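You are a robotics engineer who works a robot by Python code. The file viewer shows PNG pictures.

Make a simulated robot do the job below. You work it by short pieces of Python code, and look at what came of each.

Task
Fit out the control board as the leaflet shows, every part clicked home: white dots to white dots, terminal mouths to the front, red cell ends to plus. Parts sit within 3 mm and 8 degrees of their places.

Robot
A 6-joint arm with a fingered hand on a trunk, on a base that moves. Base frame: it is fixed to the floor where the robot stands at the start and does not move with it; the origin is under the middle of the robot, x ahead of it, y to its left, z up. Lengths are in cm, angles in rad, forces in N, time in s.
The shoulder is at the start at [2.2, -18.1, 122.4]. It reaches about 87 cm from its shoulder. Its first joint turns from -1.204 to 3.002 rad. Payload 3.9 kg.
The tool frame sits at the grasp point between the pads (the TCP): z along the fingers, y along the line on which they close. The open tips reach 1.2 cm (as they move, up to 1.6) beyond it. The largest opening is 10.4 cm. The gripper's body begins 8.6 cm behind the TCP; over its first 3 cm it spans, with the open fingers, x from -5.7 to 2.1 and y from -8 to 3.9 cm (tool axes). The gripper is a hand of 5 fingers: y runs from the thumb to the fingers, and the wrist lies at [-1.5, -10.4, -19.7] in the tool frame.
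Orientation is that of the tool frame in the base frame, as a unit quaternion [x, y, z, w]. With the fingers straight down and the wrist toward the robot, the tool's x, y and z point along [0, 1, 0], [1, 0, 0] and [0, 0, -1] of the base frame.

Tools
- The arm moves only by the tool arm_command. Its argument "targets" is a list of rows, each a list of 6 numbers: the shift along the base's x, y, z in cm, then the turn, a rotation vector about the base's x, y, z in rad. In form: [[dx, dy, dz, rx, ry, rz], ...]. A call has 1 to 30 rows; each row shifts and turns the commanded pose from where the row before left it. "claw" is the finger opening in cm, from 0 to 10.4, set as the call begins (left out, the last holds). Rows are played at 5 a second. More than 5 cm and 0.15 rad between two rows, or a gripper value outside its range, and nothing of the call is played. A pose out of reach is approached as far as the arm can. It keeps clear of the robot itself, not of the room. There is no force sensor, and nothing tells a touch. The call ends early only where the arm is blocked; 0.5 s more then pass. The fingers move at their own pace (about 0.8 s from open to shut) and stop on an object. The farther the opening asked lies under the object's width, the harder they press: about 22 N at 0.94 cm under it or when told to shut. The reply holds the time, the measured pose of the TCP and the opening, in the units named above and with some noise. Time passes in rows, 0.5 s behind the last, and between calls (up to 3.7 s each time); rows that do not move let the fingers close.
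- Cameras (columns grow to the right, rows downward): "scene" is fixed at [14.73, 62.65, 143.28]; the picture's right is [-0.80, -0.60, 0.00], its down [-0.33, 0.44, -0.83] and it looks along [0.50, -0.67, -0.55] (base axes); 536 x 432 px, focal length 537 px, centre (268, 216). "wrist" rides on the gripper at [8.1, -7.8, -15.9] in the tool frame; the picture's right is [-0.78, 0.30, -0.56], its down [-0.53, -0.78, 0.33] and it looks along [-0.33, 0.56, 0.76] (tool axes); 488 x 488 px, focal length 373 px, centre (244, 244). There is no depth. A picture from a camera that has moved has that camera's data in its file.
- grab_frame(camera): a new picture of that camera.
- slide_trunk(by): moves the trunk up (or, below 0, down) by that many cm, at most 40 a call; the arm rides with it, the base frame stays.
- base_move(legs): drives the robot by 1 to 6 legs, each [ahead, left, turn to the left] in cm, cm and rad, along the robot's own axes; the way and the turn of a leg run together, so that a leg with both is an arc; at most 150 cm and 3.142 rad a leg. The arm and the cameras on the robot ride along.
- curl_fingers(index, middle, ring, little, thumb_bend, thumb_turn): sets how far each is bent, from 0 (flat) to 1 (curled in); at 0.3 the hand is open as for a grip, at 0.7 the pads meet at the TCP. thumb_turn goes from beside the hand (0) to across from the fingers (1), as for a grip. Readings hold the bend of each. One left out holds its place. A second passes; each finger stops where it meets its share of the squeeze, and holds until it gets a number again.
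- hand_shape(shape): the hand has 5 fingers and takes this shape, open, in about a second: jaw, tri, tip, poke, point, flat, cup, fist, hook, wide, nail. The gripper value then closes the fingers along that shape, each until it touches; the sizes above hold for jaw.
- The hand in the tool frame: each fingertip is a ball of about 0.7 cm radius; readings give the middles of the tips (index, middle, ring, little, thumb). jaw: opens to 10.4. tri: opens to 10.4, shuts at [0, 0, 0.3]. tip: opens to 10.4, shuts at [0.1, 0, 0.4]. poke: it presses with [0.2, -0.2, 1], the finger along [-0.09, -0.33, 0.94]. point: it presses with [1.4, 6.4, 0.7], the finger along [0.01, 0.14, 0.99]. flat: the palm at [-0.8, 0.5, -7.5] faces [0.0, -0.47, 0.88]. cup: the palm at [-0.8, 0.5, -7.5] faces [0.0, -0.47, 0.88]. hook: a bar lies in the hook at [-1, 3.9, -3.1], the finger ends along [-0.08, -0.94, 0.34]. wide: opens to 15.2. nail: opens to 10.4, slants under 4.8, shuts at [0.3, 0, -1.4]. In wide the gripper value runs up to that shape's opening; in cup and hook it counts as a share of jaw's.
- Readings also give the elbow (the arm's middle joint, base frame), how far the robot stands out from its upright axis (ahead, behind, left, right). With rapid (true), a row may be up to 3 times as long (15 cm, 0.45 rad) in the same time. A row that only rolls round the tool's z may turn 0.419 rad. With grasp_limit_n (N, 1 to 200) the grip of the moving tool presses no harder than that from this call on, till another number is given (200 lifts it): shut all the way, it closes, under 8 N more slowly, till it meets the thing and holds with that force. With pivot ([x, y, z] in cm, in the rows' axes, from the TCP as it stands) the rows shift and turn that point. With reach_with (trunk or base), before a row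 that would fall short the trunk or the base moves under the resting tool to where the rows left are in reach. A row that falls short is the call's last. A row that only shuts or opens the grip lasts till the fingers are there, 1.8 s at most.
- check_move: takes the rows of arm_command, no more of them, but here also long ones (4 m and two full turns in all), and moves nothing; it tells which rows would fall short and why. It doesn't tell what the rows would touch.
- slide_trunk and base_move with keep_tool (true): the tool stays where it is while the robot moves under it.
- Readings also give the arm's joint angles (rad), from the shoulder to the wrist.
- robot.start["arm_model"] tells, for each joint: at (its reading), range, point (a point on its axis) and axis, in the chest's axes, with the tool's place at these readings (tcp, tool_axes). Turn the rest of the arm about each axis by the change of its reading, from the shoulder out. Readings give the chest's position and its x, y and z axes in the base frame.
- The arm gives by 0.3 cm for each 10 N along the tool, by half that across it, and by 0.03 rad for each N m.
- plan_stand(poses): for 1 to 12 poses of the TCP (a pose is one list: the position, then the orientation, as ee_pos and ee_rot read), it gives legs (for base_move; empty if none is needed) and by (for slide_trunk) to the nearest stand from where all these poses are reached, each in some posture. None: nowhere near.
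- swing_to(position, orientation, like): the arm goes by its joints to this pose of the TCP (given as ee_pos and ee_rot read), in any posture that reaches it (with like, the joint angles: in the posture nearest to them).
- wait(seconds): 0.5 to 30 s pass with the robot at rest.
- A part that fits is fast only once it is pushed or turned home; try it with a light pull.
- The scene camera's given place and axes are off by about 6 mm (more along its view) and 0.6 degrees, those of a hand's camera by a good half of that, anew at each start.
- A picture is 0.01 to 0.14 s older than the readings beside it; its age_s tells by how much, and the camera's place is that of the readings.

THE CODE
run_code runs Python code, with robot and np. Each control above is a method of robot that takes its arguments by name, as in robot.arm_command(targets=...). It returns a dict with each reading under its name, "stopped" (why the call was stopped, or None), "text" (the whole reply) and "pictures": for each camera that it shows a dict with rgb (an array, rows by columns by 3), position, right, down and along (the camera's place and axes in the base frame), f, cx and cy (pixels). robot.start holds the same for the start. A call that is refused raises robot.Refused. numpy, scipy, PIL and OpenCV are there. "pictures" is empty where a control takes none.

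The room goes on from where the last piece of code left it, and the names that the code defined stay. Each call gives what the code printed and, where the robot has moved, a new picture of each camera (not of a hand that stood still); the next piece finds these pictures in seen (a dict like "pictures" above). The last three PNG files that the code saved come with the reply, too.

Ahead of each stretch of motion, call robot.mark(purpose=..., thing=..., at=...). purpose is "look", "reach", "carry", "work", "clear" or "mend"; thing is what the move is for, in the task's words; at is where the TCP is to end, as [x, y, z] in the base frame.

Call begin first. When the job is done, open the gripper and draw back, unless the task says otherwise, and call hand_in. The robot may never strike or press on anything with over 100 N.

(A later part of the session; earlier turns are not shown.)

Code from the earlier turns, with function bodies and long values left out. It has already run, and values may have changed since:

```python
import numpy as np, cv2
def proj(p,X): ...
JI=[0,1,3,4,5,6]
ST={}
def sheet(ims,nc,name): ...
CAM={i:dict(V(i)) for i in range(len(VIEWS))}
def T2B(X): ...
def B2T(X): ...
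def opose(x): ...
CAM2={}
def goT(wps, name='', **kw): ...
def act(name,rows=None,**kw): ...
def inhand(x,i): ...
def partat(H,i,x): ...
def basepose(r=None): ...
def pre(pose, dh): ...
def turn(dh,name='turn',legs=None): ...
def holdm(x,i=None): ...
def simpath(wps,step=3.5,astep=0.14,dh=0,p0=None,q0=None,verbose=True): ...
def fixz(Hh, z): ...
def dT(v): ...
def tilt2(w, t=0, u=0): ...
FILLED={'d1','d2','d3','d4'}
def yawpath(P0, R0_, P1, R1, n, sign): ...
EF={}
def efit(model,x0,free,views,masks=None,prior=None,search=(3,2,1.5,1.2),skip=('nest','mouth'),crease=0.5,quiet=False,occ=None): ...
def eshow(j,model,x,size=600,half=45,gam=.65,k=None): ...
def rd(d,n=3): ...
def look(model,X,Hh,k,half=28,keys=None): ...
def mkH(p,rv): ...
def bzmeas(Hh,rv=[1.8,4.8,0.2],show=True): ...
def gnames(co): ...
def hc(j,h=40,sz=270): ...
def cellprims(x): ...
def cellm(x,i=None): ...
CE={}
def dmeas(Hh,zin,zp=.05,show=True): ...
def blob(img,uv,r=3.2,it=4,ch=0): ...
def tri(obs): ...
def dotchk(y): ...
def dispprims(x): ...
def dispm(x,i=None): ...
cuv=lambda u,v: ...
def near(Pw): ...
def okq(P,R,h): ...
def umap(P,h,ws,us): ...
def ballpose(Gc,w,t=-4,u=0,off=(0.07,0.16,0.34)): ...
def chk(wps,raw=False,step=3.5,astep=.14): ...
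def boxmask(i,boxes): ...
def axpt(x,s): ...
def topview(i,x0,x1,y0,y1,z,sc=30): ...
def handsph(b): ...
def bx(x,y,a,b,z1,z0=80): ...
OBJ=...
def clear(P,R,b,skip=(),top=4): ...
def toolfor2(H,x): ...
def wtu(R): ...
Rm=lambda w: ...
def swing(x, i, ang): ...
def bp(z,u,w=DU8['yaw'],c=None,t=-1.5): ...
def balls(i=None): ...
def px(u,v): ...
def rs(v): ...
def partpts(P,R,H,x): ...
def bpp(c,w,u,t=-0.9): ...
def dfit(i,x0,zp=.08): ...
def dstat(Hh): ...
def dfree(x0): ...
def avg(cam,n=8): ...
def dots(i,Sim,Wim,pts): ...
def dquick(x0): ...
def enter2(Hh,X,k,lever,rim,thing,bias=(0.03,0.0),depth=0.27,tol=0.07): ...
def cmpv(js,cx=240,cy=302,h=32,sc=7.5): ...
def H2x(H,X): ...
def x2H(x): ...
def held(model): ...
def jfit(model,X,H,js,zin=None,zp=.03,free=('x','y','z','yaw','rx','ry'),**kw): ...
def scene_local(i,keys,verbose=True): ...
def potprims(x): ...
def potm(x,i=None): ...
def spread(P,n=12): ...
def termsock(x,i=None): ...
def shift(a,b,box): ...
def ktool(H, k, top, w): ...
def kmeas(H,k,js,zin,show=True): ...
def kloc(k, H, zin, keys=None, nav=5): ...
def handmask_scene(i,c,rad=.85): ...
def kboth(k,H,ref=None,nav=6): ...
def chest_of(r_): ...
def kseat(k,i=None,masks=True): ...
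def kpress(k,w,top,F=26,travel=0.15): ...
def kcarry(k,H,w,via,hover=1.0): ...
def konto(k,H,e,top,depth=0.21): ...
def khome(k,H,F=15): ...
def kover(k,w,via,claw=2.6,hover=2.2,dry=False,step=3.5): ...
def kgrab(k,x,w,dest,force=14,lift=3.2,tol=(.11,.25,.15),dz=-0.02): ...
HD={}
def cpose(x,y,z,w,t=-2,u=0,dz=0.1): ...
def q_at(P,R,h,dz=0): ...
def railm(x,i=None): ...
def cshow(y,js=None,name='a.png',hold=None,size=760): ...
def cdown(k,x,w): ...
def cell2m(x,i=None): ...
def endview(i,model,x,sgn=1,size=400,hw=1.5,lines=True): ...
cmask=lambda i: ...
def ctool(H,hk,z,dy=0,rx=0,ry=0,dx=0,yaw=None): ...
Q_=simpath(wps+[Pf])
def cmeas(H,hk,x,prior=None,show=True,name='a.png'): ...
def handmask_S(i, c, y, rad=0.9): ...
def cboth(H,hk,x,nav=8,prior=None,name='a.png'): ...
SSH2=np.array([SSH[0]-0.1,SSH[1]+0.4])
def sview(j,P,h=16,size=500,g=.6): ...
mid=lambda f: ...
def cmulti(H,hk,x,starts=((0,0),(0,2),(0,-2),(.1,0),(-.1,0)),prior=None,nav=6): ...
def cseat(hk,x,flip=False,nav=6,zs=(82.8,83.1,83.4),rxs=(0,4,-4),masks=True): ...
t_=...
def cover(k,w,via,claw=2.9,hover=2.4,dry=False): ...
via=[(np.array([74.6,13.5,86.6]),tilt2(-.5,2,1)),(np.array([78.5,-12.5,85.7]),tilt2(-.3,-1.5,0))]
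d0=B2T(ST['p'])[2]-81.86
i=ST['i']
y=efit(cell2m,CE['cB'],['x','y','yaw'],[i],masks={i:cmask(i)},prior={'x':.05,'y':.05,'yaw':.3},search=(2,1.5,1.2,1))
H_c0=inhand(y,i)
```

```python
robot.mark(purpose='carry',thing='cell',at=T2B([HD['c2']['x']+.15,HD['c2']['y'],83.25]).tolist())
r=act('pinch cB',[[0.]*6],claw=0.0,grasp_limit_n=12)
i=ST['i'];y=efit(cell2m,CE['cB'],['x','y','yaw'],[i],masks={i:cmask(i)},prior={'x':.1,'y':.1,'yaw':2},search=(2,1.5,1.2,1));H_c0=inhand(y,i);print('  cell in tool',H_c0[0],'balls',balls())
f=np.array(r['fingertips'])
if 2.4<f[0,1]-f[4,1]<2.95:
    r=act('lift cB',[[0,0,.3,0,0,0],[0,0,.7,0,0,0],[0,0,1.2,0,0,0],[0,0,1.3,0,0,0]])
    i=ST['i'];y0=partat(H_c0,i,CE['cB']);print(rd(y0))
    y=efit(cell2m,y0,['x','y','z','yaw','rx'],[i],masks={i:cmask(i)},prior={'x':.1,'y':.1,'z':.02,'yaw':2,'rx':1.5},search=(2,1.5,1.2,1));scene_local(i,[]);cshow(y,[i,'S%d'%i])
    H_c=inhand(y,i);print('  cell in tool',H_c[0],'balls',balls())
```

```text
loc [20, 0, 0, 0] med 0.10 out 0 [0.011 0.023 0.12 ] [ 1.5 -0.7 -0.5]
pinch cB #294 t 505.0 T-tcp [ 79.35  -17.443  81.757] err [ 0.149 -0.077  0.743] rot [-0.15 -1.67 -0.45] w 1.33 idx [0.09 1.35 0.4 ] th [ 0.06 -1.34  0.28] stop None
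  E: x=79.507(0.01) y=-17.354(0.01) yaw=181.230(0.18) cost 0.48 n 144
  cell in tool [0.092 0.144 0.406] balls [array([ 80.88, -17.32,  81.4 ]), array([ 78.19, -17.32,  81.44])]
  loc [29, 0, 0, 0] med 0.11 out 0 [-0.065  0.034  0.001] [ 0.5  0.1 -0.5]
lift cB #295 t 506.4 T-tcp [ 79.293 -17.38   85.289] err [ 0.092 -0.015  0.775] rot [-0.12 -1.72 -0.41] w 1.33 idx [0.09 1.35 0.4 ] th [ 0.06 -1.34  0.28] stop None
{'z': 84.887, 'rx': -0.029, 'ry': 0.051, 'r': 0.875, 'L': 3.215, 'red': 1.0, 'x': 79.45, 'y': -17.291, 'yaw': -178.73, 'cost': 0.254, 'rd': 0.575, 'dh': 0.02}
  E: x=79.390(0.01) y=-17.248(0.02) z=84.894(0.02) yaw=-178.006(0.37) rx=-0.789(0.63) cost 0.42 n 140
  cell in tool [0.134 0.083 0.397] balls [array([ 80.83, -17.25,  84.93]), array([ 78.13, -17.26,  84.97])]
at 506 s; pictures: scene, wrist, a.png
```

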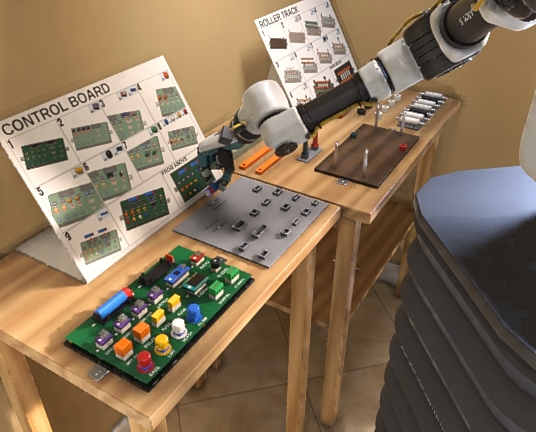

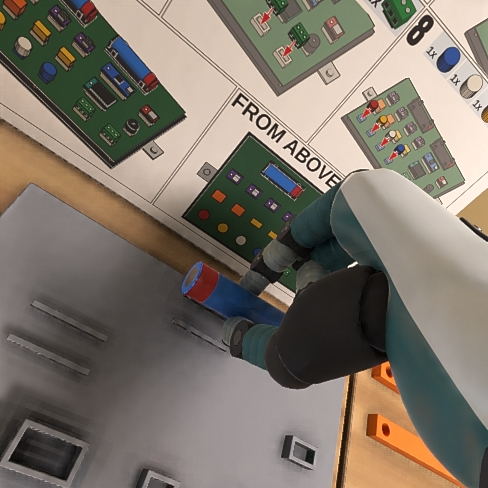

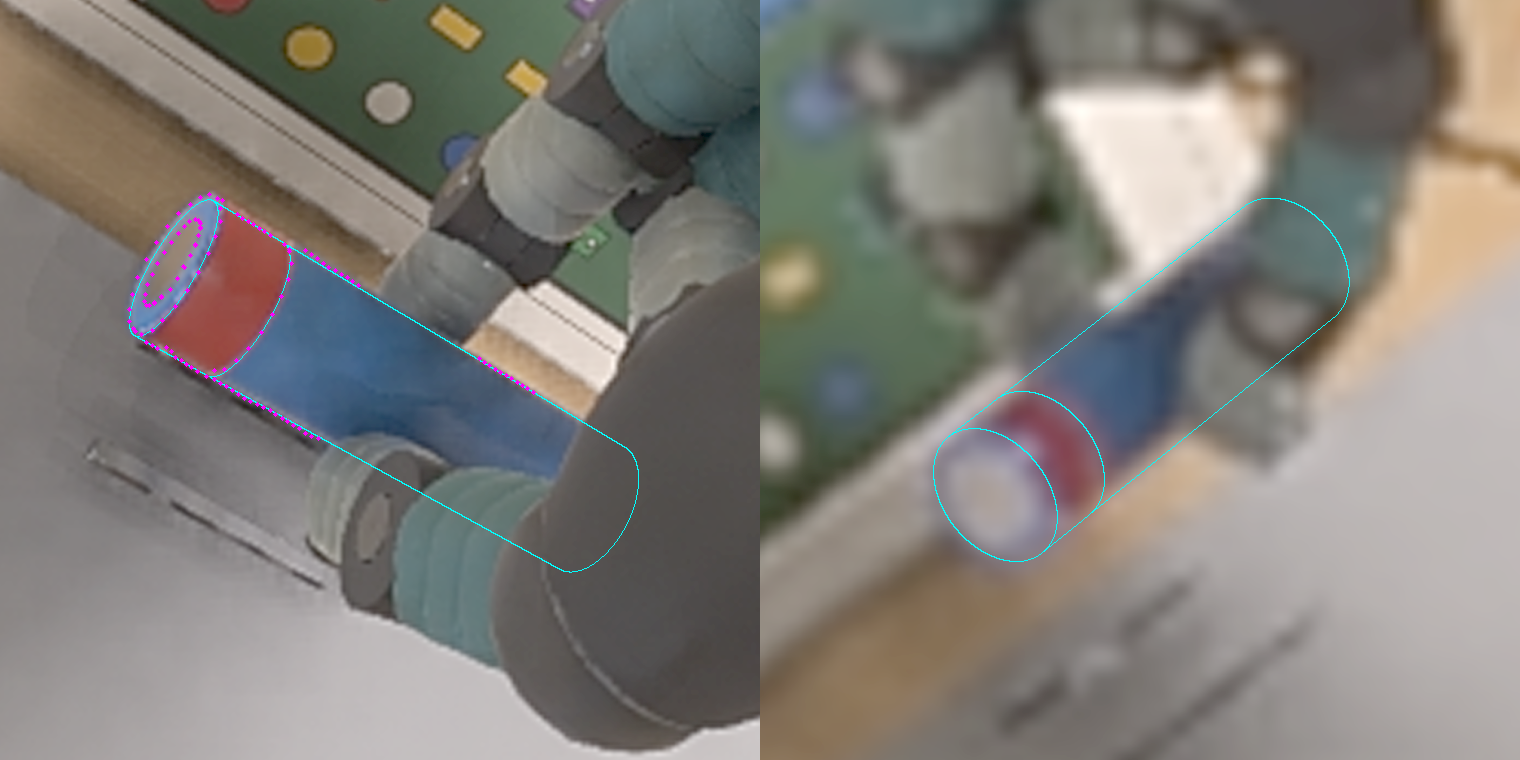

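```python
dh=np.radians(73.5)-basepose()[1];print(np.degrees(dh))
for ry_ in(-6,6):
    Pn=ctool(H_c,'c2',85.0,dy=.17,rx=3.5,ry=ry_);print(ry_,Pn[0],wtu(Pn[1]))
RY_=[r_ for r_ in(-5.7,5.7) if wtu(ctool(H_c,'c2',85.0,ry=r_)[1])['t']>0][0]
Pn=ctool(H_c,'c2',85.0,dy=.17,rx=3.5,ry=RY_);Pf=ctool(H_c,'c2',82.79,ry=RY_)
Ph=(Pn[0]+[0,0,1.6],Pn[1]);Pq=pre(Ph,dh);print('before the base turn',Pq[0],wtu(Pq[1]))
for P_c,R_c in(Ph,Pn,Pf):print(q_at(P_c,R_c,73.5),clear(P_c,R_c,1.35,skip=('cB',),top=3))
wps=yawpath(B2T(ST['p']),ST['R'],Pq[0],Pq[1],8,+1)
# draw in and up early, so the hand is away from the leaflet while it turns
P0_=B2T(ST['p']);wps=[(P0_+(Pq[0]-P0_)*min(1,f_**.7)+[0,0,1.2*np.sin(np.pi*f_)],R_c) for f_,(P_c,R_c) in zip(np.arange(1,9)/8,wps)]
for P_c,R_c in wps:print(np.round(P_c,1),wtu(R_c),clear(P_c,R_c,1.35,skip=('cB',),top=2))
Q_=simpath(wps);print(chk(wps));print(np.round(Q_[::3][:,JI],2))
for a in np.linspace(0,1,6):
    P_c,R_c=pre(Pq,-dh*a);print(np.round(P_c,1),clear(P_c,R_c,1.35,skip=('cB',),top=2))
```

```text
26.861235476350988
-6 [74.463  8.183 85.412] {'w': np.float64(177.7), 'u': np.float64(-4.6), 't': np.float64(4.2)}
6 [74.547  8.182 85.391] {'w': np.float64(176.8), 'u': np.float64(-4.1), 't': np.float64(-7.9)}
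before the base turn [ 67.132 -18.818  87.012] {'w': np.float64(150.8), 'u': np.float64(-4.6), 't': np.float64(3.9)}
([-0.2, 1.15, 1.24, 1.72, -1.58, -2.35], 'lim 0.43 (j5)', 'body 1.13', 'sig 0.16') [(2.96, 'proc', 'indexT'), (4.1, 'board', 'indexT'), (4.41, 'drv', 'indexT')]
([-0.14, 1.09, 1.18, 1.64, -1.61, -2.38], 'lim 0.40 (j5)', 'body 1.07', 'sig 0.16') [(1.83, 'proc', 'indexT'), (2.5, 'board', 'indexT'), (3.75, 'drv', 'indexT')]
([-0.03, 0.98, 1.08, 1.46, -1.68, -2.38], 'lim 0.32 (j5)', 'body 0.97', 'sig 0.16') [(0.28, 'board', 'indexT'), (0.57, 'proc', 'indexT'), (2.47, 'drv', 'ring')]
[ 76.5 -17.7  86.2] {'w': np.float64(18.5), 'u': np.float64(-0.7), 't': np.float64(-1.0)} [(5.21, 'n6', 'thumbT'), (5.52, 'mat', 'thumb')]
[ 74.7 -17.9  86.8] {'w': np.float64(37.4), 'u': np.float64(-1.2), 't': np.float64(-0.3)} [(4.87, 'n6', 'thumbT'), (5.71, 'n7', 'thumbT')]
[ 73.2 -18.1  87.3] {'w': np.float64(56.3), 'u': np.float64(-1.8), 't': np.float64(0.4)} [(4.97, 'n6', 'thumbT'), (5.52, 'n7', 'thumbT')]
[ 71.8 -18.3  87.5] {'w': np.float64(75.2), 'u': np.float64(-2.4), 't': np.float64(1.1)} [(5.11, 'n6', 'indexT'), (5.52, 'n7', 'thumbT')]
[ 70.5 -18.4  87.6] {'w': np.float64(94.1), 'u': np.float64(-2.9), 't': np.float64(1.8)} [(5.13, 'n6', 'indexT'), (5.54, 'n7', 'thumbT')]
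[ 69.3 -18.6  87.5] {'w': np.float64(113.0), 'u': np.float64(-3.5), 't': np.float64(2.5)} [(5.09, 'n6', 'indexT'), (5.46, 'n7', 'thumbT')]
[ 68.2 -18.7  87.3] {'w': np.float64(131.9), 'u': np.float64(-4.1), 't': np.float64(3.2)} [(5.05, 'n6', 'thumbT'), (5.35, 'n7', 'thumbT')]
[ 67.1 -18.8  87. ] {'w': np.float64(150.8), 'u': np.float64(-4.6), 't': np.float64(3.9)} [(4.89, 'n6', 'thumbT'), (5.33, 'n7', 'thumbT')]
IK fail at [ 72.957 -18.13   87.31 ] [-1.152  1.569  1.369  0.604  0.443  0.685]
(20, 'would fall short: row 9, 10, 11, 12, 13, 14, 15, 16, 17, 18, 19 (row 9: joint 1 at its end (1 is at the shoulder); short by 0.5 cm and 0.14 rad; another posture')
Traceback (most recent call last):
  File "code445", line 12, in <module>
    Q_=simpath(wps);print(chk(wps));print(np.round(Q_[::3][:,JI],2))
                                                   ~~^^^^^
TypeError: 'NoneType' object is not subscriptable
at 506 s; pictures: scene, wrist
```

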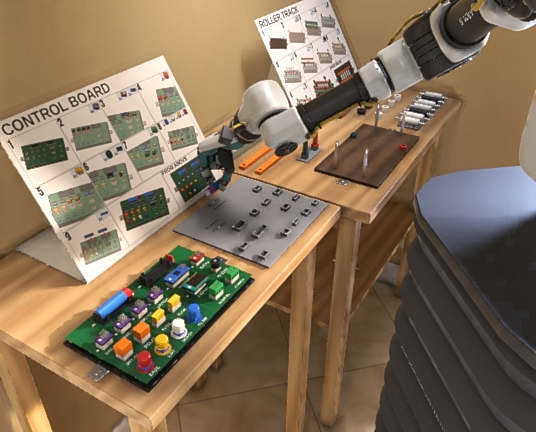

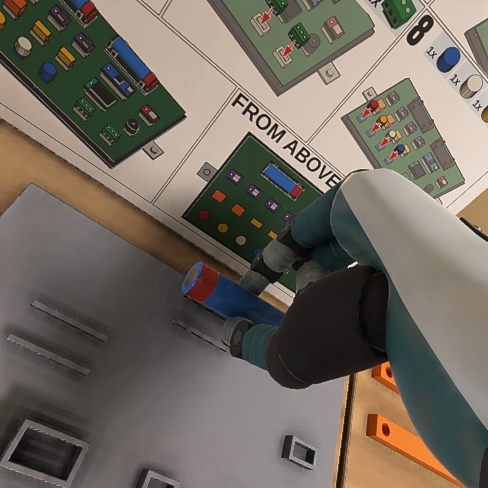

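```python
WOFF=np.array([-1.5,-10.4,-19.7])
def wristpath(P0,R0_,P1,R1,n,sign,lift=1.0,bulge=(0,0)):
    W0=B2T(T2B(P0)+R0_@WOFF);W1=B2T(T2B(P1)+R1@WOFF);out=[]
    for f_,(_,R_c) in zip(np.arange(1,n+1)/n,yawpath(P0,R0_,P1,R1,n,sign)):
        s_=np.sin(np.pi*f_);W_=W0+(W1-W0)*f_+np.array([bulge[0],bulge[1],lift])*s_;out.append((B2T(T2B(W_)-R_c@WOFF),R_c))
    return out
for bl in((0,0),(0,2),(-2,2)):
    wps=wristpath(B2T(ST['p']),ST['R'],Pq[0],Pq[1],10,+1,lift=1.2,bulge=bl);Q_=simpath(wps)
    if Q_ is not None:print(bl,chk(wps),np.round(Q_[::4][:,JI],2).tolist())
wps=wristpath(B2T(ST['p']),ST['R'],Pq[0],Pq[1],10,+1,lift=1.2)
for P_c,R_c in wps:print(np.round(P_c,1),wtu(R_c),clear(P_c,R_c,1.35,skip=('cB',),top=2))
for a in np.linspace(0,1,6):
    P_c,R_c=pre(Pq,-dh*a);print(np.round(P_c,1),clear(P_c,R_c,1.35,skip=('cB',),top=2))
```

```text
rows 20 sig 0.14 lim 0.43 body 0.98 maxstep 0.29 end [-0.203  1.151  1.237  1.723 -1.577 -2.351]
(0, 0) (20, 'every row is in reach') [[-0.47, 1.03, 1.46, 0.36, -0.58, 1.12], [-0.48, 1.11, 1.5, 0.88, -0.42, 0.35], [-0.47, 1.26, 1.5, 1.75, -0.51, -0.75], [-0.39, 1.27, 1.4, 2.02, -0.88, -1.45], [-0.3, 1.22, 1.32, 1.93, -1.28, -1.93], [-0.2, 1.15, 1.24, 1.72, -1.58, -2.35]]
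rows 20 sig 0.15 lim 0.43 body 0.98 maxstep 0.26 end [-0.203  1.151  1.237  1.723 -1.577 -2.351]
(0, 2) (20, 'every row is in reach') [[-0.47, 1.03, 1.46, 0.36, -0.58, 1.12], [-0.45, 1.08, 1.51, 0.85, -0.46, 0.36], [-0.43, 1.21, 1.53, 1.59, -0.55, -0.64], [-0.36, 1.23, 1.45, 1.93, -0.89, -1.37], [-0.28, 1.2, 1.34, 1.9, -1.28, -1.89], [-0.2, 1.15, 1.24, 1.72, -1.58, -2.35]]
rows 20 sig 0.12 lim 0.43 body 0.98 maxstep 0.29 end [-0.203  1.151  1.237  1.723 -1.577 -2.351]
(-2, 2) (20, 'every row is in reach') [[-0.47, 1.03, 1.46, 0.36, -0.58, 1.12], [-0.52, 1.11, 1.55, 0.78, -0.42, 0.47], [-0.58, 1.3, 1.61, 1.63, -0.4, -0.57], [-0.5, 1.33, 1.53, 2.06, -0.75, -1.4], [-0.37, 1.25, 1.4, 1.97, -1.2, -1.9], [-0.2, 1.15, 1.24, 1.72, -1.58, -2.35]]
[ 79.1 -15.2  85.8] {'w': np.float64(14.7), 'u': np.float64(-0.6), 't': np.float64(-1.2)} [(4.99, 'leaflet', 'indexT'), (5.19, 'mat', 'thumb')]
[ 78.3 -13.4  86.3] {'w': np.float64(29.8), 'u': np.float64(-1.0), 't': np.float64(-0.6)} [(5.7, 'mat', 'thumb'), (6.06, 'leaflet', 'indexT')]
[ 77.  -12.1  86.7] {'w': np.float64(44.9), 'u': np.float64(-1.5), 't': np.float64(-0.1)} [(6.13, 'n2', 'thumbT'), (6.15, 'mat', 'thumb')]
[ 75.3 -11.3  87.1] {'w': np.float64(60.0), 'u': np.float64(-1.9), 't': np.float64(0.5)} [(5.58, 'n2', 'thumbT'), (6.5, 'mat', 'thumb')]
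[ 73.5 -11.2  87.3] {'w': np.float64(75.2), 'u': np.float64(-2.4), 't': np.float64(1.1)} [(5.18, 'n2', 'thumbT'), (6.75, 'mat', 'thumb')]
[ 71.7 -11.7  87.4] {'w': np.float64(90.3), 'u': np.float64(-2.8), 't': np.float64(1.6)} [(4.95, 'n2', 'indexT'), (6.36, 'n6', 'thumbT')]
[ 70.1 -12.8  87.4] {'w': np.float64(105.4), 'u': np.float64(-3.3), 't': np.float64(2.2)} [(4.91, 'n2', 'indexT'), (5.61, 'n1', 'indexT')]
[ 68.7 -14.4  87.3] {'w': np.float64(120.6), 'u': np.float64(-3.7), 't': np.float64(2.7)} [(4.94, 'n1', 'indexT'), (5.06, 'n2', 'indexT')]
[ 67.7 -16.5  87.2] {'w': np.float64(135.7), 'u': np.float64(-4.2), 't': np.float64(3.3)} [(4.68, 'n1', 'indexT'), (4.95, 'n6', 'thumbT')]
[ 67.1 -18.8  87. ] {'w': np.float64(150.8), 'u': np.float64(-4.6), 't': np.float64(3.9)} [(4.89, 'n6', 'thumbT'), (5.33, 'n7', 'thumbT')]
[ 67.1 -18.8  87. ] [(4.89, 'n6', 'thumbT'), (5.33, 'n7', 'thumbT')]
[ 69.6 -13.7  87. ] [(4.59, 'n2', 'indexT'), (4.72, 'n1', 'indexT')]
[71.6 -8.5 87. ] [(5.25, 'n2', 'indexT'), (5.69, 'tB', 'indexT')]
[73.1 -3.  87. ] [(3.76, 'radio', 'indexT'), (4.34, 'board', 'indexT')]
[74.   2.6 87. ] [(2.77, 'radio', 'indexT'), (3.52, 'proc', 'indexT')]
[74.5  8.2 87. ] [(2.96, 'proc', 'indexT'), (4.1, 'board', 'indexT')]
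at 506 s; pictures: scene, wrist
```

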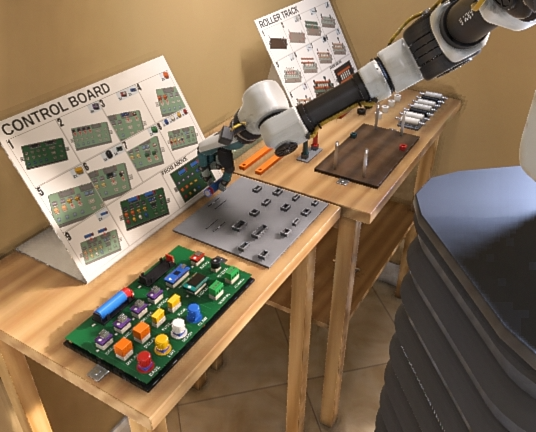

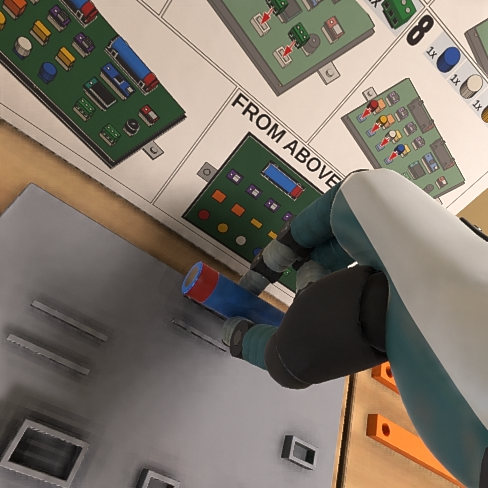

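```python
wps=wristpath(B2T(ST['p']),ST['R'],Pq[0],Pq[1],10,+1,lift=1.2,bulge=(0,2))
goT(wps,'turn cB',astep=.12)
i=ST['i'];y0=partat(H_c,i,CE['cB']);print(rd(y0),ST['r']['joint angles'],ST['r']['stands out'],ST['r']['elbow'])
y=efit(cell2m,y0,['x','y','z','yaw','rx'],[i],masks={i:cmask(i)},prior={'x':.1,'y':.1,'z':.02,'yaw':2,'rx':1.5},search=(3,2,1.5,1.2,1));scene_local(i,[]);cshow(y,[i,'S%d'%i])
H1=inhand(y,i);print('  cell in tool',H1[0],H_c[0])
```

```text
loc [0, 0, 0, 3] med 0.10 out 1 [-0.016 -0.174  0.021] [-1.4  0.3 -0.2]
turn cB #296 t 512.1 T-tcp [ 67.208 -19.01   87.034] err [ 0.168 -0.206  0.797] rot [ -5.38  -4.59 150.44] w 1.27 idx [0.09 1.35 0.4 ] th [ 0.06 -1.33  0.35] stop None
{'z': 86.624, 'rx': 3.184, 'ry': -4.807, 'r': 0.875, 'L': 3.215, 'red': 1.0, 'x': 67.102, 'y': -19.07, 'yaw': -27.244, 'cost': 0.254, 'rd': 0.575, 'dh': 0.02} [-0.213, 1.166, 0.0, 1.25, 1.745, -1.581, -2.339] [31.5, 31.0, 28.8, 70.8] [49.09, -20.83, 121.05]
  E: x=67.051(0.01) y=-19.107(0.02) z=86.617(0.02) yaw=-29.151(0.34) rx=2.877(0.57) cost 0.21 n 133
  cell in tool [0.192 0.11  0.399] [0.134 0.083 0.397]
at 512 s; pictures: scene, wrist, a.png
```

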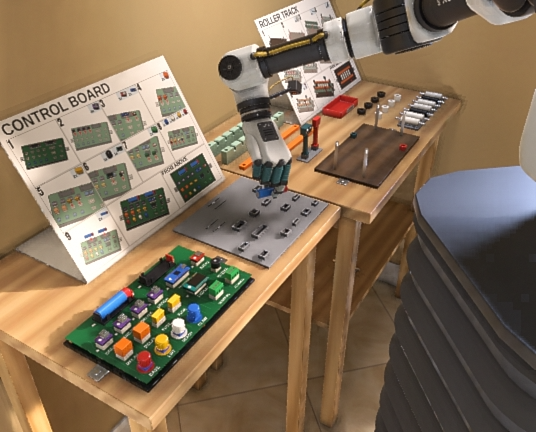

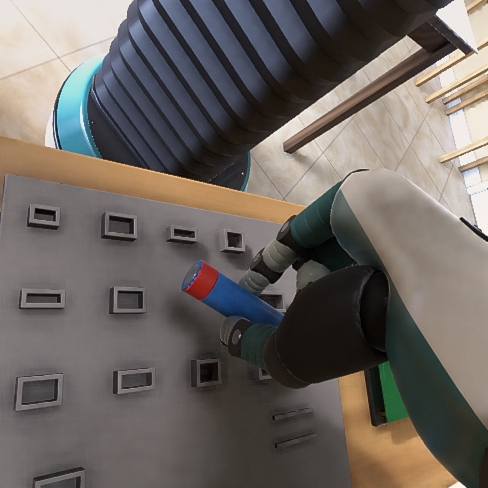

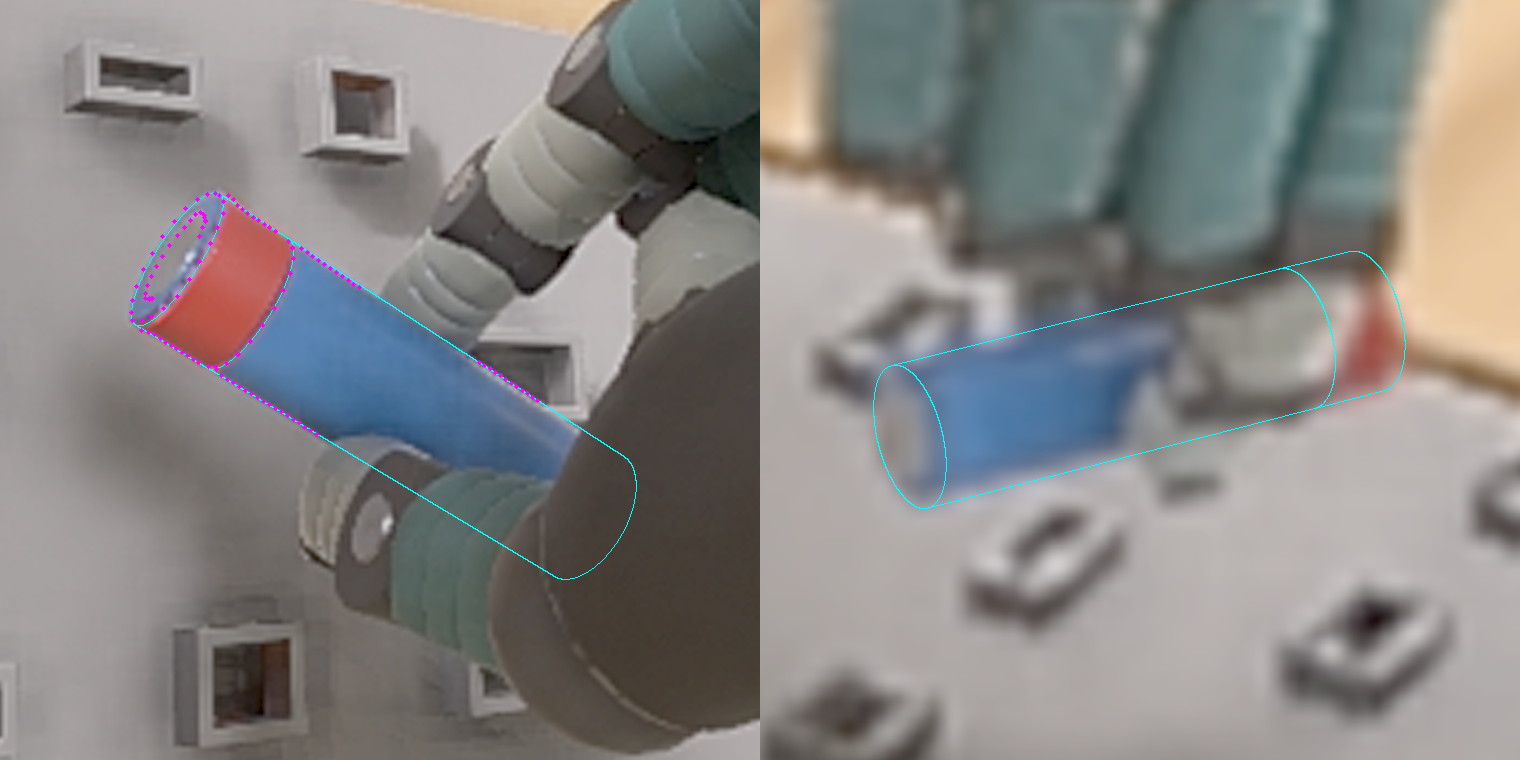

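```python
H_c=(H1[0],H1[1])
r=turn(dh,'turn to c2');print(r['stopped'],r['joint angles'],r['trunk travel left (down, up)'])
ST['ez']=ST['p'][2]-ST['cp'][2]
CPRI={'x':.08,'y':.1,'z':.02,'yaw':1.5,'rx':2}
y,H1=cmulti(H_c,'c2',CE['cB'],starts=((0,0),(0,2),(0,-2)),prior=CPRI)
```

```text
loc [0, 1, 0, 0] med 0.04 out 0 [ 0.065 -0.069 -0.039] [-0.7 -0.7  0.1]
turn to c2 #297 t 514.1 T-tcp [74.614  8.076 86.915] err [ 0.654 -0.35   0.679] rot [ -4.88  -6.42 177.29] w 1.22 idx [0.09 1.35 0.4 ] th [ 0.06 -1.33  0.35] stop None
  base [12.71, 11.52, 1.286]
None [-0.215, 1.164, 0.0, 1.246, 1.745, -1.581, -2.34] [-44.9, 0.8]
  holder shift [-0.008  0.009] F 0.0 by hand: z 86.50 rx 2.8 y -0.006
  cost 0.22 off 0.143 0.012 z 86.49 rx 1.8 yaw -2.3 | minus x 0.26 y 3.259 bot y 3.287 z 85.70 | plus x 0.02 y -3.233 bot y -3.205 z 85.49
  cost 0.22 off 0.143 0.009 z 86.49 rx 1.6 yaw -2.2 | minus x 0.26 y 3.257 bot y 3.282 z 85.69 | plus x 0.03 y -3.236 bot y -3.211 z 85.50
  cost 0.25 off 0.143 0.016 z 86.49 rx 1.9 yaw -2.4 | minus x 0.27 y 3.262 bot y 3.293 z 85.71 | plus x 0.02 y -3.229 bot y -3.199 z 85.49
at 514 s; pictures: scene, wrist, a.png
```

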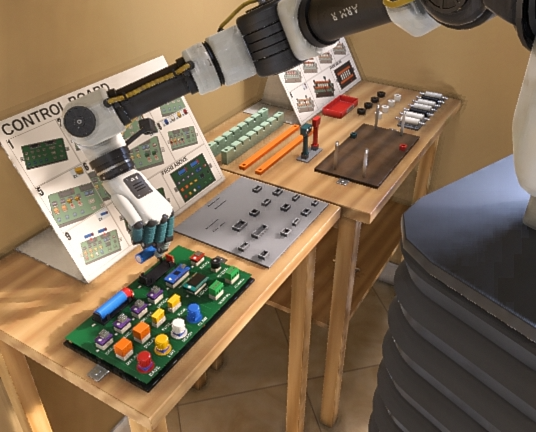

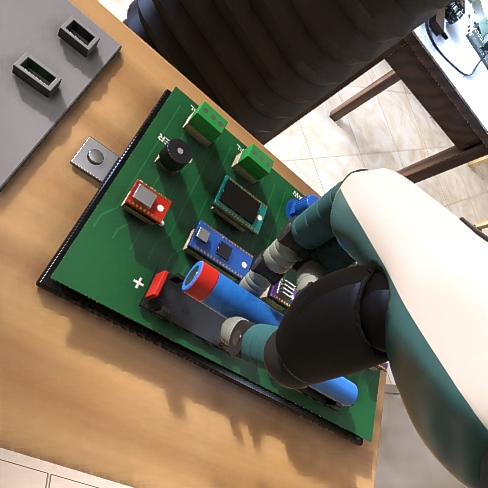

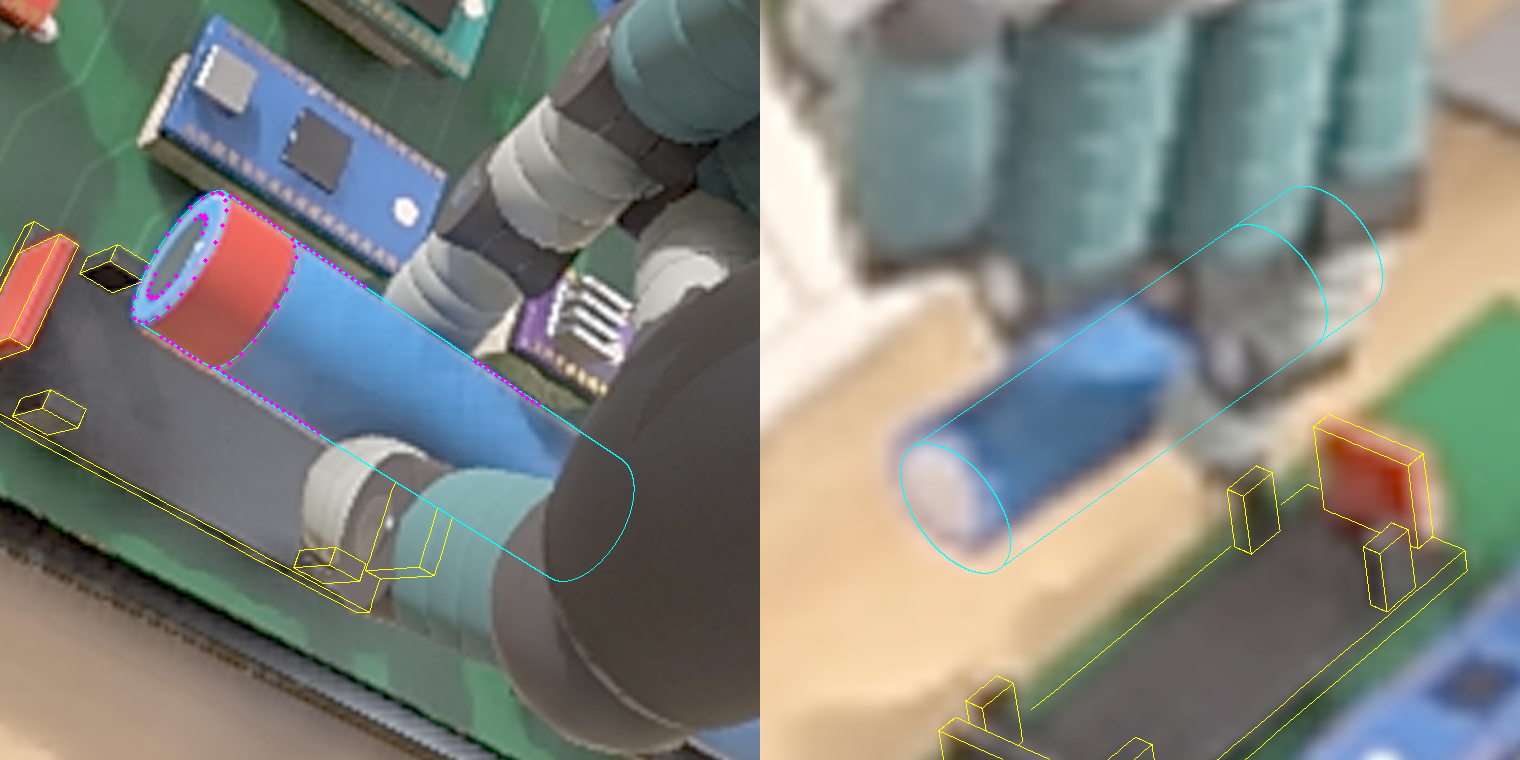

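```python
def cjoint(y,hk,sh=(0.35,0.5),prior=None):
    i=ST['i'];c=CAM2['SA'];c['cx'],c['cy']=CAM['S']['cx']+SSH2[0]+sh[0],CAM['S']['cy']+SSH2[1]+sh[1];out=[];m=handmask_S(i,c,y)
    for dr in(0,1.5,3,-1.5):
        t_=efit(cell2m,dict(y,rx=y['rx']+dr,yaw=y['yaw']-dr*.5),['x','y','z','yaw','rx'],['WA','SA'],masks={'WA':cmask(i),'SA':m},prior=prior or {'x':.1,'y':.1,'z':.03,'yaw':3,'rx':4},search=(2,1.5,1.2,1),occ=[(holdm,HD[hk])],quiet=True);out.append((t_['cost'],t_,EF['ob']))
    out.sort(key=lambda a:a[0]);ph,Rh=opose(HD[hk])
    for _,y2,_2 in out[:3]:
        pos,R_o=opose(y2);s=''
        for s_ in(1,-1):
            e=Rh.T@(pos+R_o@[0,s_*3.25,0]-ph);b=e+Rh.T@(np.cross(np.cross(R_o[:,1],[0,0,1.]),R_o[:,1])*-.9);s+=' | %s x %.2f y %.3f bot y %.3f z %.2f'%('minus' if s_>0 else 'plus',e[0],e[1],b[1],b[2]+81.56)
        print('  JOINT cost %.2f off %.3f %.3f z %.2f rx %.1f yaw %.1f'%(y2['cost'],y2['x']-HD[hk]['x'],y2['y']-HD[hk]['y'],y2['z'],y2['rx'],y2['yaw']-HD[hk]['yaw'])+s)
    y2=out[0][1];EF['ob']=out[0][2];cshow(y2,['WA','SA'],hold=HD[hk]);d=B2T(CAM[i]['position']-CAM2['WA']['position'])
    return y2,inhand(dict(y2,x=y2['x']+d[0],y=y2['y']+d[1]),i)
# scene offset at this place, from the known blue parts beside it
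c=dict(CAM2['SA']);c['cx'],c['cy']=CAM['S']['cx']+SSH2[0],CAM['S']['cy']+SSH2[1];CAM2['SB']=c
xa=dict(CE['cA'],x=74.47,y=18.33,z=82.82,rx=0,ry=0,yaw=-.33);t_=efit(cell2m,xa,['x','y'],['SB'],search=(1.5,1.2,1),occ=[(holdm,HD['c1'])]);print(proj(c,T2B([t_['x'],t_['y'],82.82]))-proj(c,T2B([xa['x'],xa['y'],82.82])))
sheet([eshow('SB',cell2m,t_,600,24)],1,'b.png')
y2,H2_=cjoint(y,'c2')
```

```text
E: x=74.456(0.02) y=18.330(0.03) cost 0.21 n 92
[0.063 0.031]
  JOINT cost 0.27 off 0.145 0.014 z 86.50 rx 1.9 yaw -2.3 | minus x 0.27 y 3.260 bot y 3.290 z 85.70 | plus x 0.02 y -3.231 bot y -3.202 z 85.49
  JOINT cost 0.28 off 0.145 0.014 z 86.50 rx 1.9 yaw -2.4 | minus x 0.27 y 3.260 bot y 3.290 z 85.71 | plus x 0.02 y -3.231 bot y -3.201 z 85.49
  JOINT cost 0.28 off 0.146 0.015 z 86.50 rx 2.0 yaw -2.4 | minus x 0.27 y 3.261 bot y 3.292 z 85.71 | plus x 0.02 y -3.230 bot y -3.200 z 85.49
at 514 s; pictures: b.png, a.png
```

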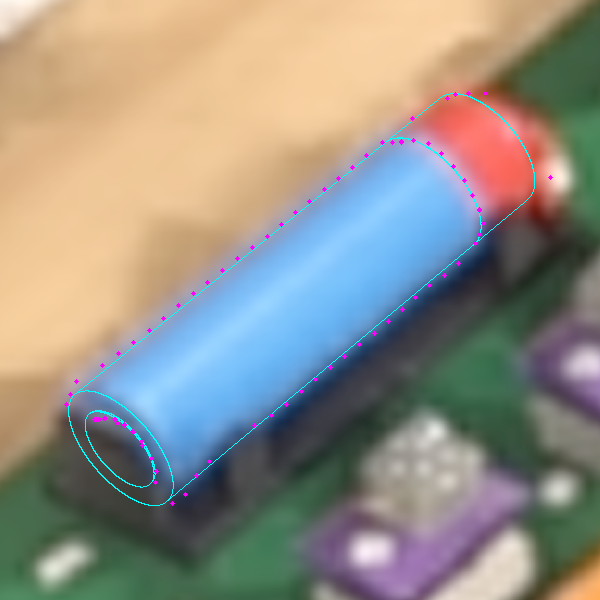

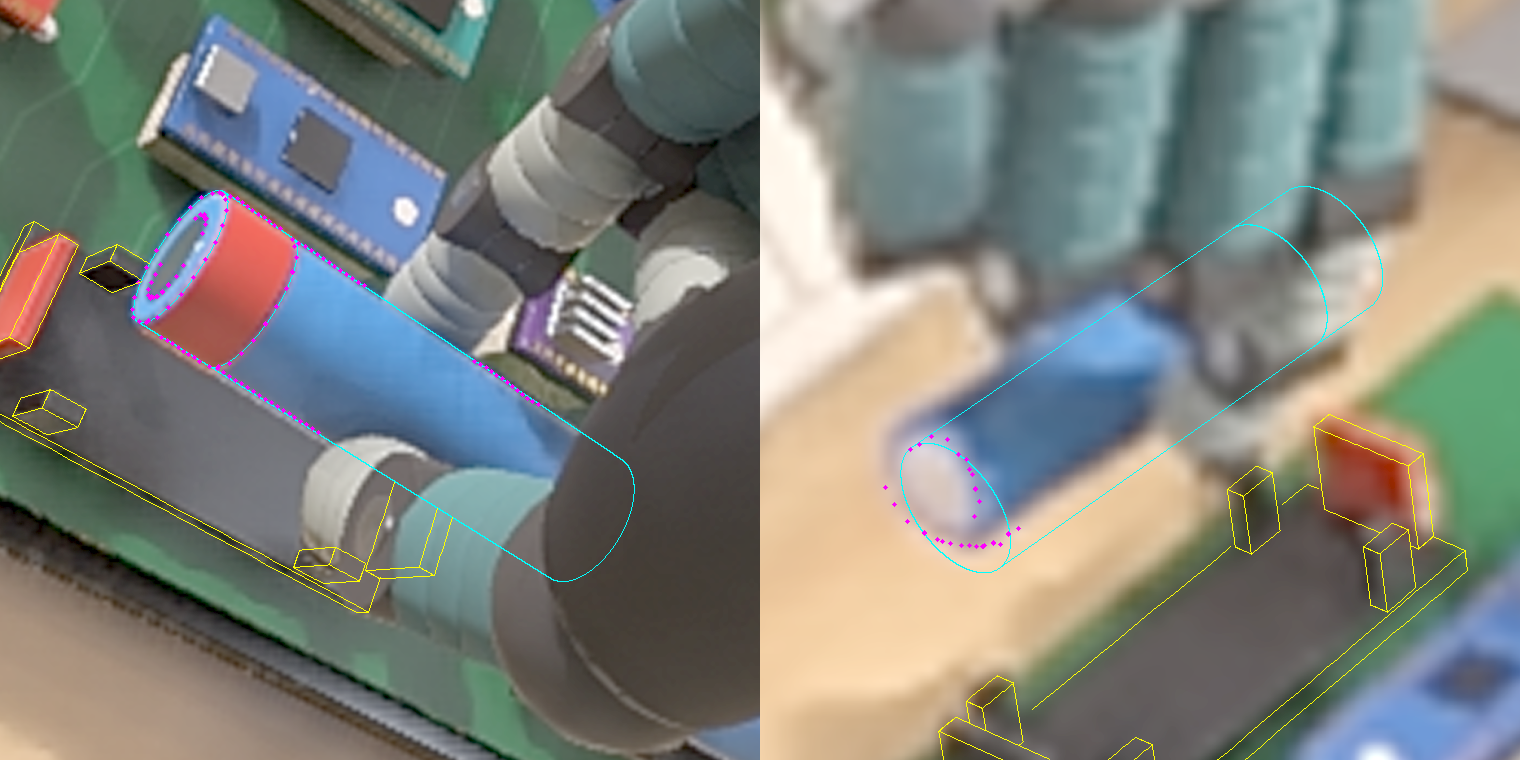

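```python
i=ST['i'];d=B2T(CAM[i]['position']-CAM2['WA']['position'])
yy=dict(y2,x=HD['c2']['x']+0.19+d[0],y=HD['c2']['y']+0.0+d[1],z=86.59,rx=3.0,yaw=HD['c2']['yaw']-3.0);H_c=inhand(yy,i);print(H_c[0],yy['ry'])
Pn=ctool(H_c,'c2',84.9,dy=.17,rx=4.3,ry=yy['ry']);print(Pn[0]-B2T(ST['p']),wtu(Pn[1]),q_at(*Pn,73.7))
robot.mark(purpose='carry',thing='cell',at=T2B(ctool(H_c,'c2',82.79,ry=yy['ry'])[0]).tolist())
goT([(Pn[0]+[0,0,.8],Pn[1]),Pn],'over c2',step=.9,astep=.04,extra=1);ST['ez']=ST['p'][2]-ST['cp'][2]
y,H1=cmulti(H_c,'c2',CE['cB'],starts=((0,0),(0,2),(0,-2)),prior=CPRI)
y2,H2_=cjoint(y,'c2',sh=(0,0))
```

```text
[0.177 0.037 0.312] -4.895974070101305
[-0.191  0.155 -1.687] {'w': np.float64(-179.3), 'u': np.float64(-5.5), 't': np.float64(3.1)} ([-0.12, 1.07, 1.15, 1.62, -1.65, -2.44], 'lim 0.36 (j5)', 'body 1.05', 'sig 0.16')
  loc [0, 1, 0, 0] med 0.04 out 0 [ 0.091 -0.076 -0.056] [-0.7 -0.9  0.1]
over c2 #298 t 515.3 T-tcp [74.362  8.384 85.197] err [0.183 0.046 0.765] rot [   4.54    8.88 -179.47] w 1.21 idx [0.09 1.35 0.4 ] th [ 0.04 -1.46  0.23] stop None
  holder shift [-0.004  0.002] F 0.0 by hand: z 84.87 rx 4.4 y 0.322
  cost 0.25 off -0.085 0.363 z 84.87 rx 4.4 yaw 2.1 | minus x -0.23 y 3.600 bot y 3.668 z 84.22 | plus x 0.05 y -2.875 bot y -2.807 z 83.73
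  cost 0.26 off -0.086 0.360 z 84.87 rx 4.2 yaw 2.2 | minus x -0.23 y 3.598 bot y 3.663 z 84.21 | plus x 0.06 y -2.878 bot y -2.813 z 83.73
  cost 0.26 off -0.085 0.366 z 84.87 rx 4.6 yaw 2.0 | minus x -0.22 y 3.602 bot y 3.673 z 84.23 | plus x 0.05 y -2.872 bot y -2.801 z 83.72
  JOINT cost 0.24 off -0.101 0.375 z 84.84 rx 4.1 yaw 2.3 | minus x -0.25 y 3.613 bot y 3.677 z 84.17 | plus x 0.05 y -2.864 bot y -2.800 z 83.71
  JOINT cost 0.24 off -0.100 0.374 z 84.84 rx 4.1 yaw 2.3 | minus x -0.25 y 3.612 bot y 3.675 z 84.17 | plus x 0.05 y -2.865 bot y -2.802 z 83.71
  JOINT cost 0.25 off -0.101 0.376 z 84.84 rx 4.1 yaw 2.3 | minus x -0.25 y 3.613 bot y 3.678 z 84.18 | plus x 0.04 y -2.863 bot y -2.798 z 83.71
at 515 s; pictures: scene, wrist, a.png
```

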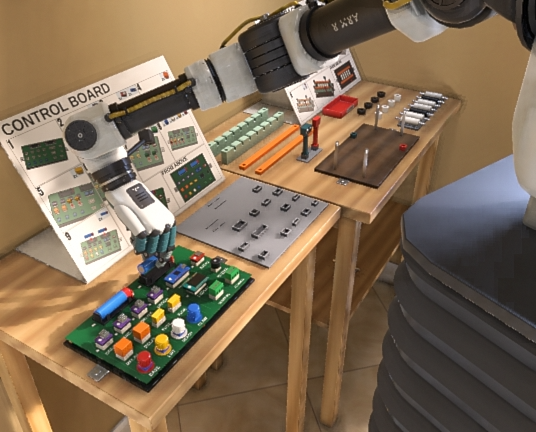

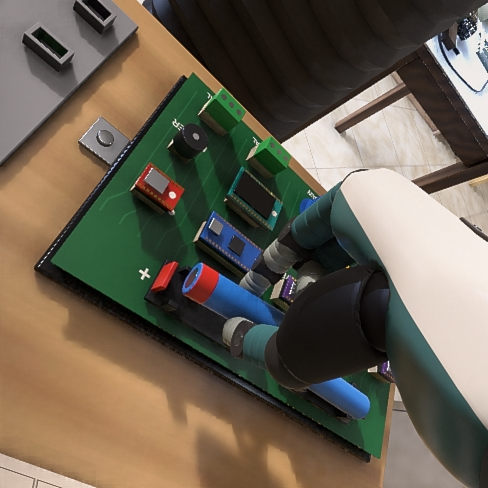

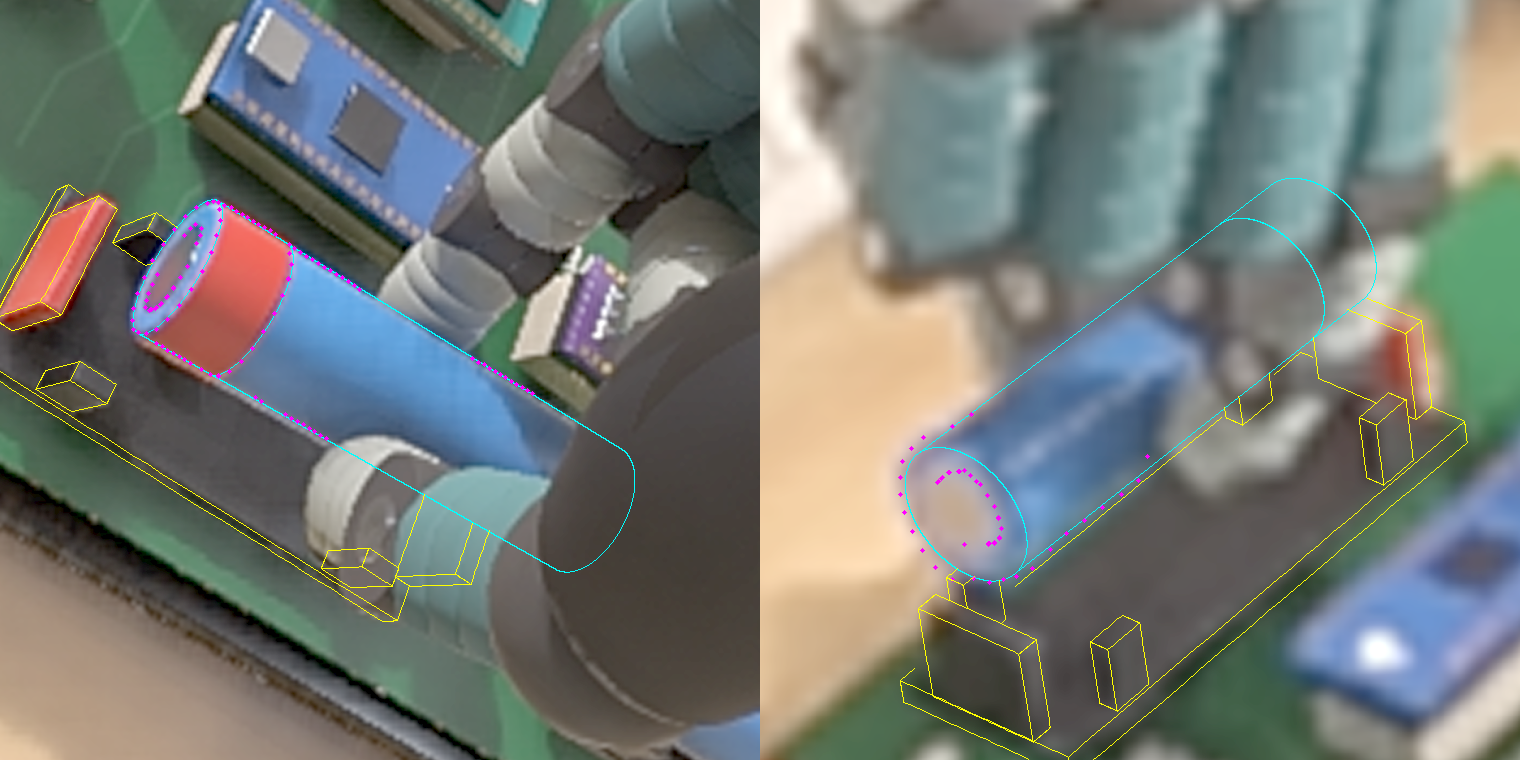

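```python
H_c=(fixz(H1,0.32)[0],H1[1])
robot.mark(purpose='work',thing='cell',at=T2B(ctool(H_c,'c2',82.79,ry=yy['ry'])[0]).tolist())
rot=np.array([0,0,np.radians(-1.2)])
act('plus end in',[dT([0.04,-0.1,-0.38])[:3]+list(map(float,rot*.5)),dT([0.03,-0.1,-0.36])[:3]+list(map(float,rot*.5)),[0.]*6])
y,H1=cmulti(H_c,'c2',CE['cB'],starts=((0,0),(0,2),(0,-2)),prior=CPRI)
y2,H2_=cjoint(y,'c2',sh=(0,0))
```

```text
loc [0, 1, 0, 0] med 0.06 out 0 [ 0.1   -0.112 -0.073] [-1.  -1.   0.2]
plus end in #299 t 516.0 T-tcp [74.448  8.028 84.533] err [ 0.198 -0.11   0.842] rot [ -4.34  -8.87 179.27] w 1.21 idx [0.09 1.35 0.4 ] th [ 0.04 -1.46  0.23] stop None
  holder shift [-0.008  0.006] F 2.6 by hand: z 84.20 rx 4.4 y 0.006
  cost 0.27 off 0.010 -0.012 z 84.20 rx 3.9 yaw 1.7 | minus x -0.10 y 3.229 bot y 3.289 z 83.52 | plus x 0.12 y -3.252 bot y -3.192 z 83.08
  cost 0.28 off 0.010 -0.021 z 84.20 rx 3.6 yaw 1.8 | minus x -0.11 y 3.221 bot y 3.276 z 83.50 | plus x 0.13 y -3.262 bot y -3.207 z 83.10
  cost 0.46 off 0.046 -0.017 z 84.21 rx 4.6 yaw 2.5 | minus x -0.12 y 3.219 bot y 3.290 z 83.57 | plus x 0.21 y -3.252 bot y -3.181 z 83.05
  JOINT cost 0.28 off 0.014 0.010 z 84.21 rx 4.7 yaw 1.2 | minus x -0.07 y 3.248 bot y 3.322 z 83.58 | plus x 0.10 y -3.228 bot y -3.154 z 83.05
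  JOINT cost 0.28 off 0.014 0.008 z 84.21 rx 4.7 yaw 1.2 | minus x -0.07 y 3.246 bot y 3.319 z 83.58 | plus x 0.10 y -3.230 bot y -3.157 z 83.05
  JOINT cost 0.28 off 0.013 0.012 z 84.21 rx 4.8 yaw 1.1 | minus x -0.07 y 3.249 bot y 3.324 z 83.58 | plus x 0.10 y -3.226 bot y -3.151 z 83.04
at 516 s; pictures: scene, wrist, a.png
```

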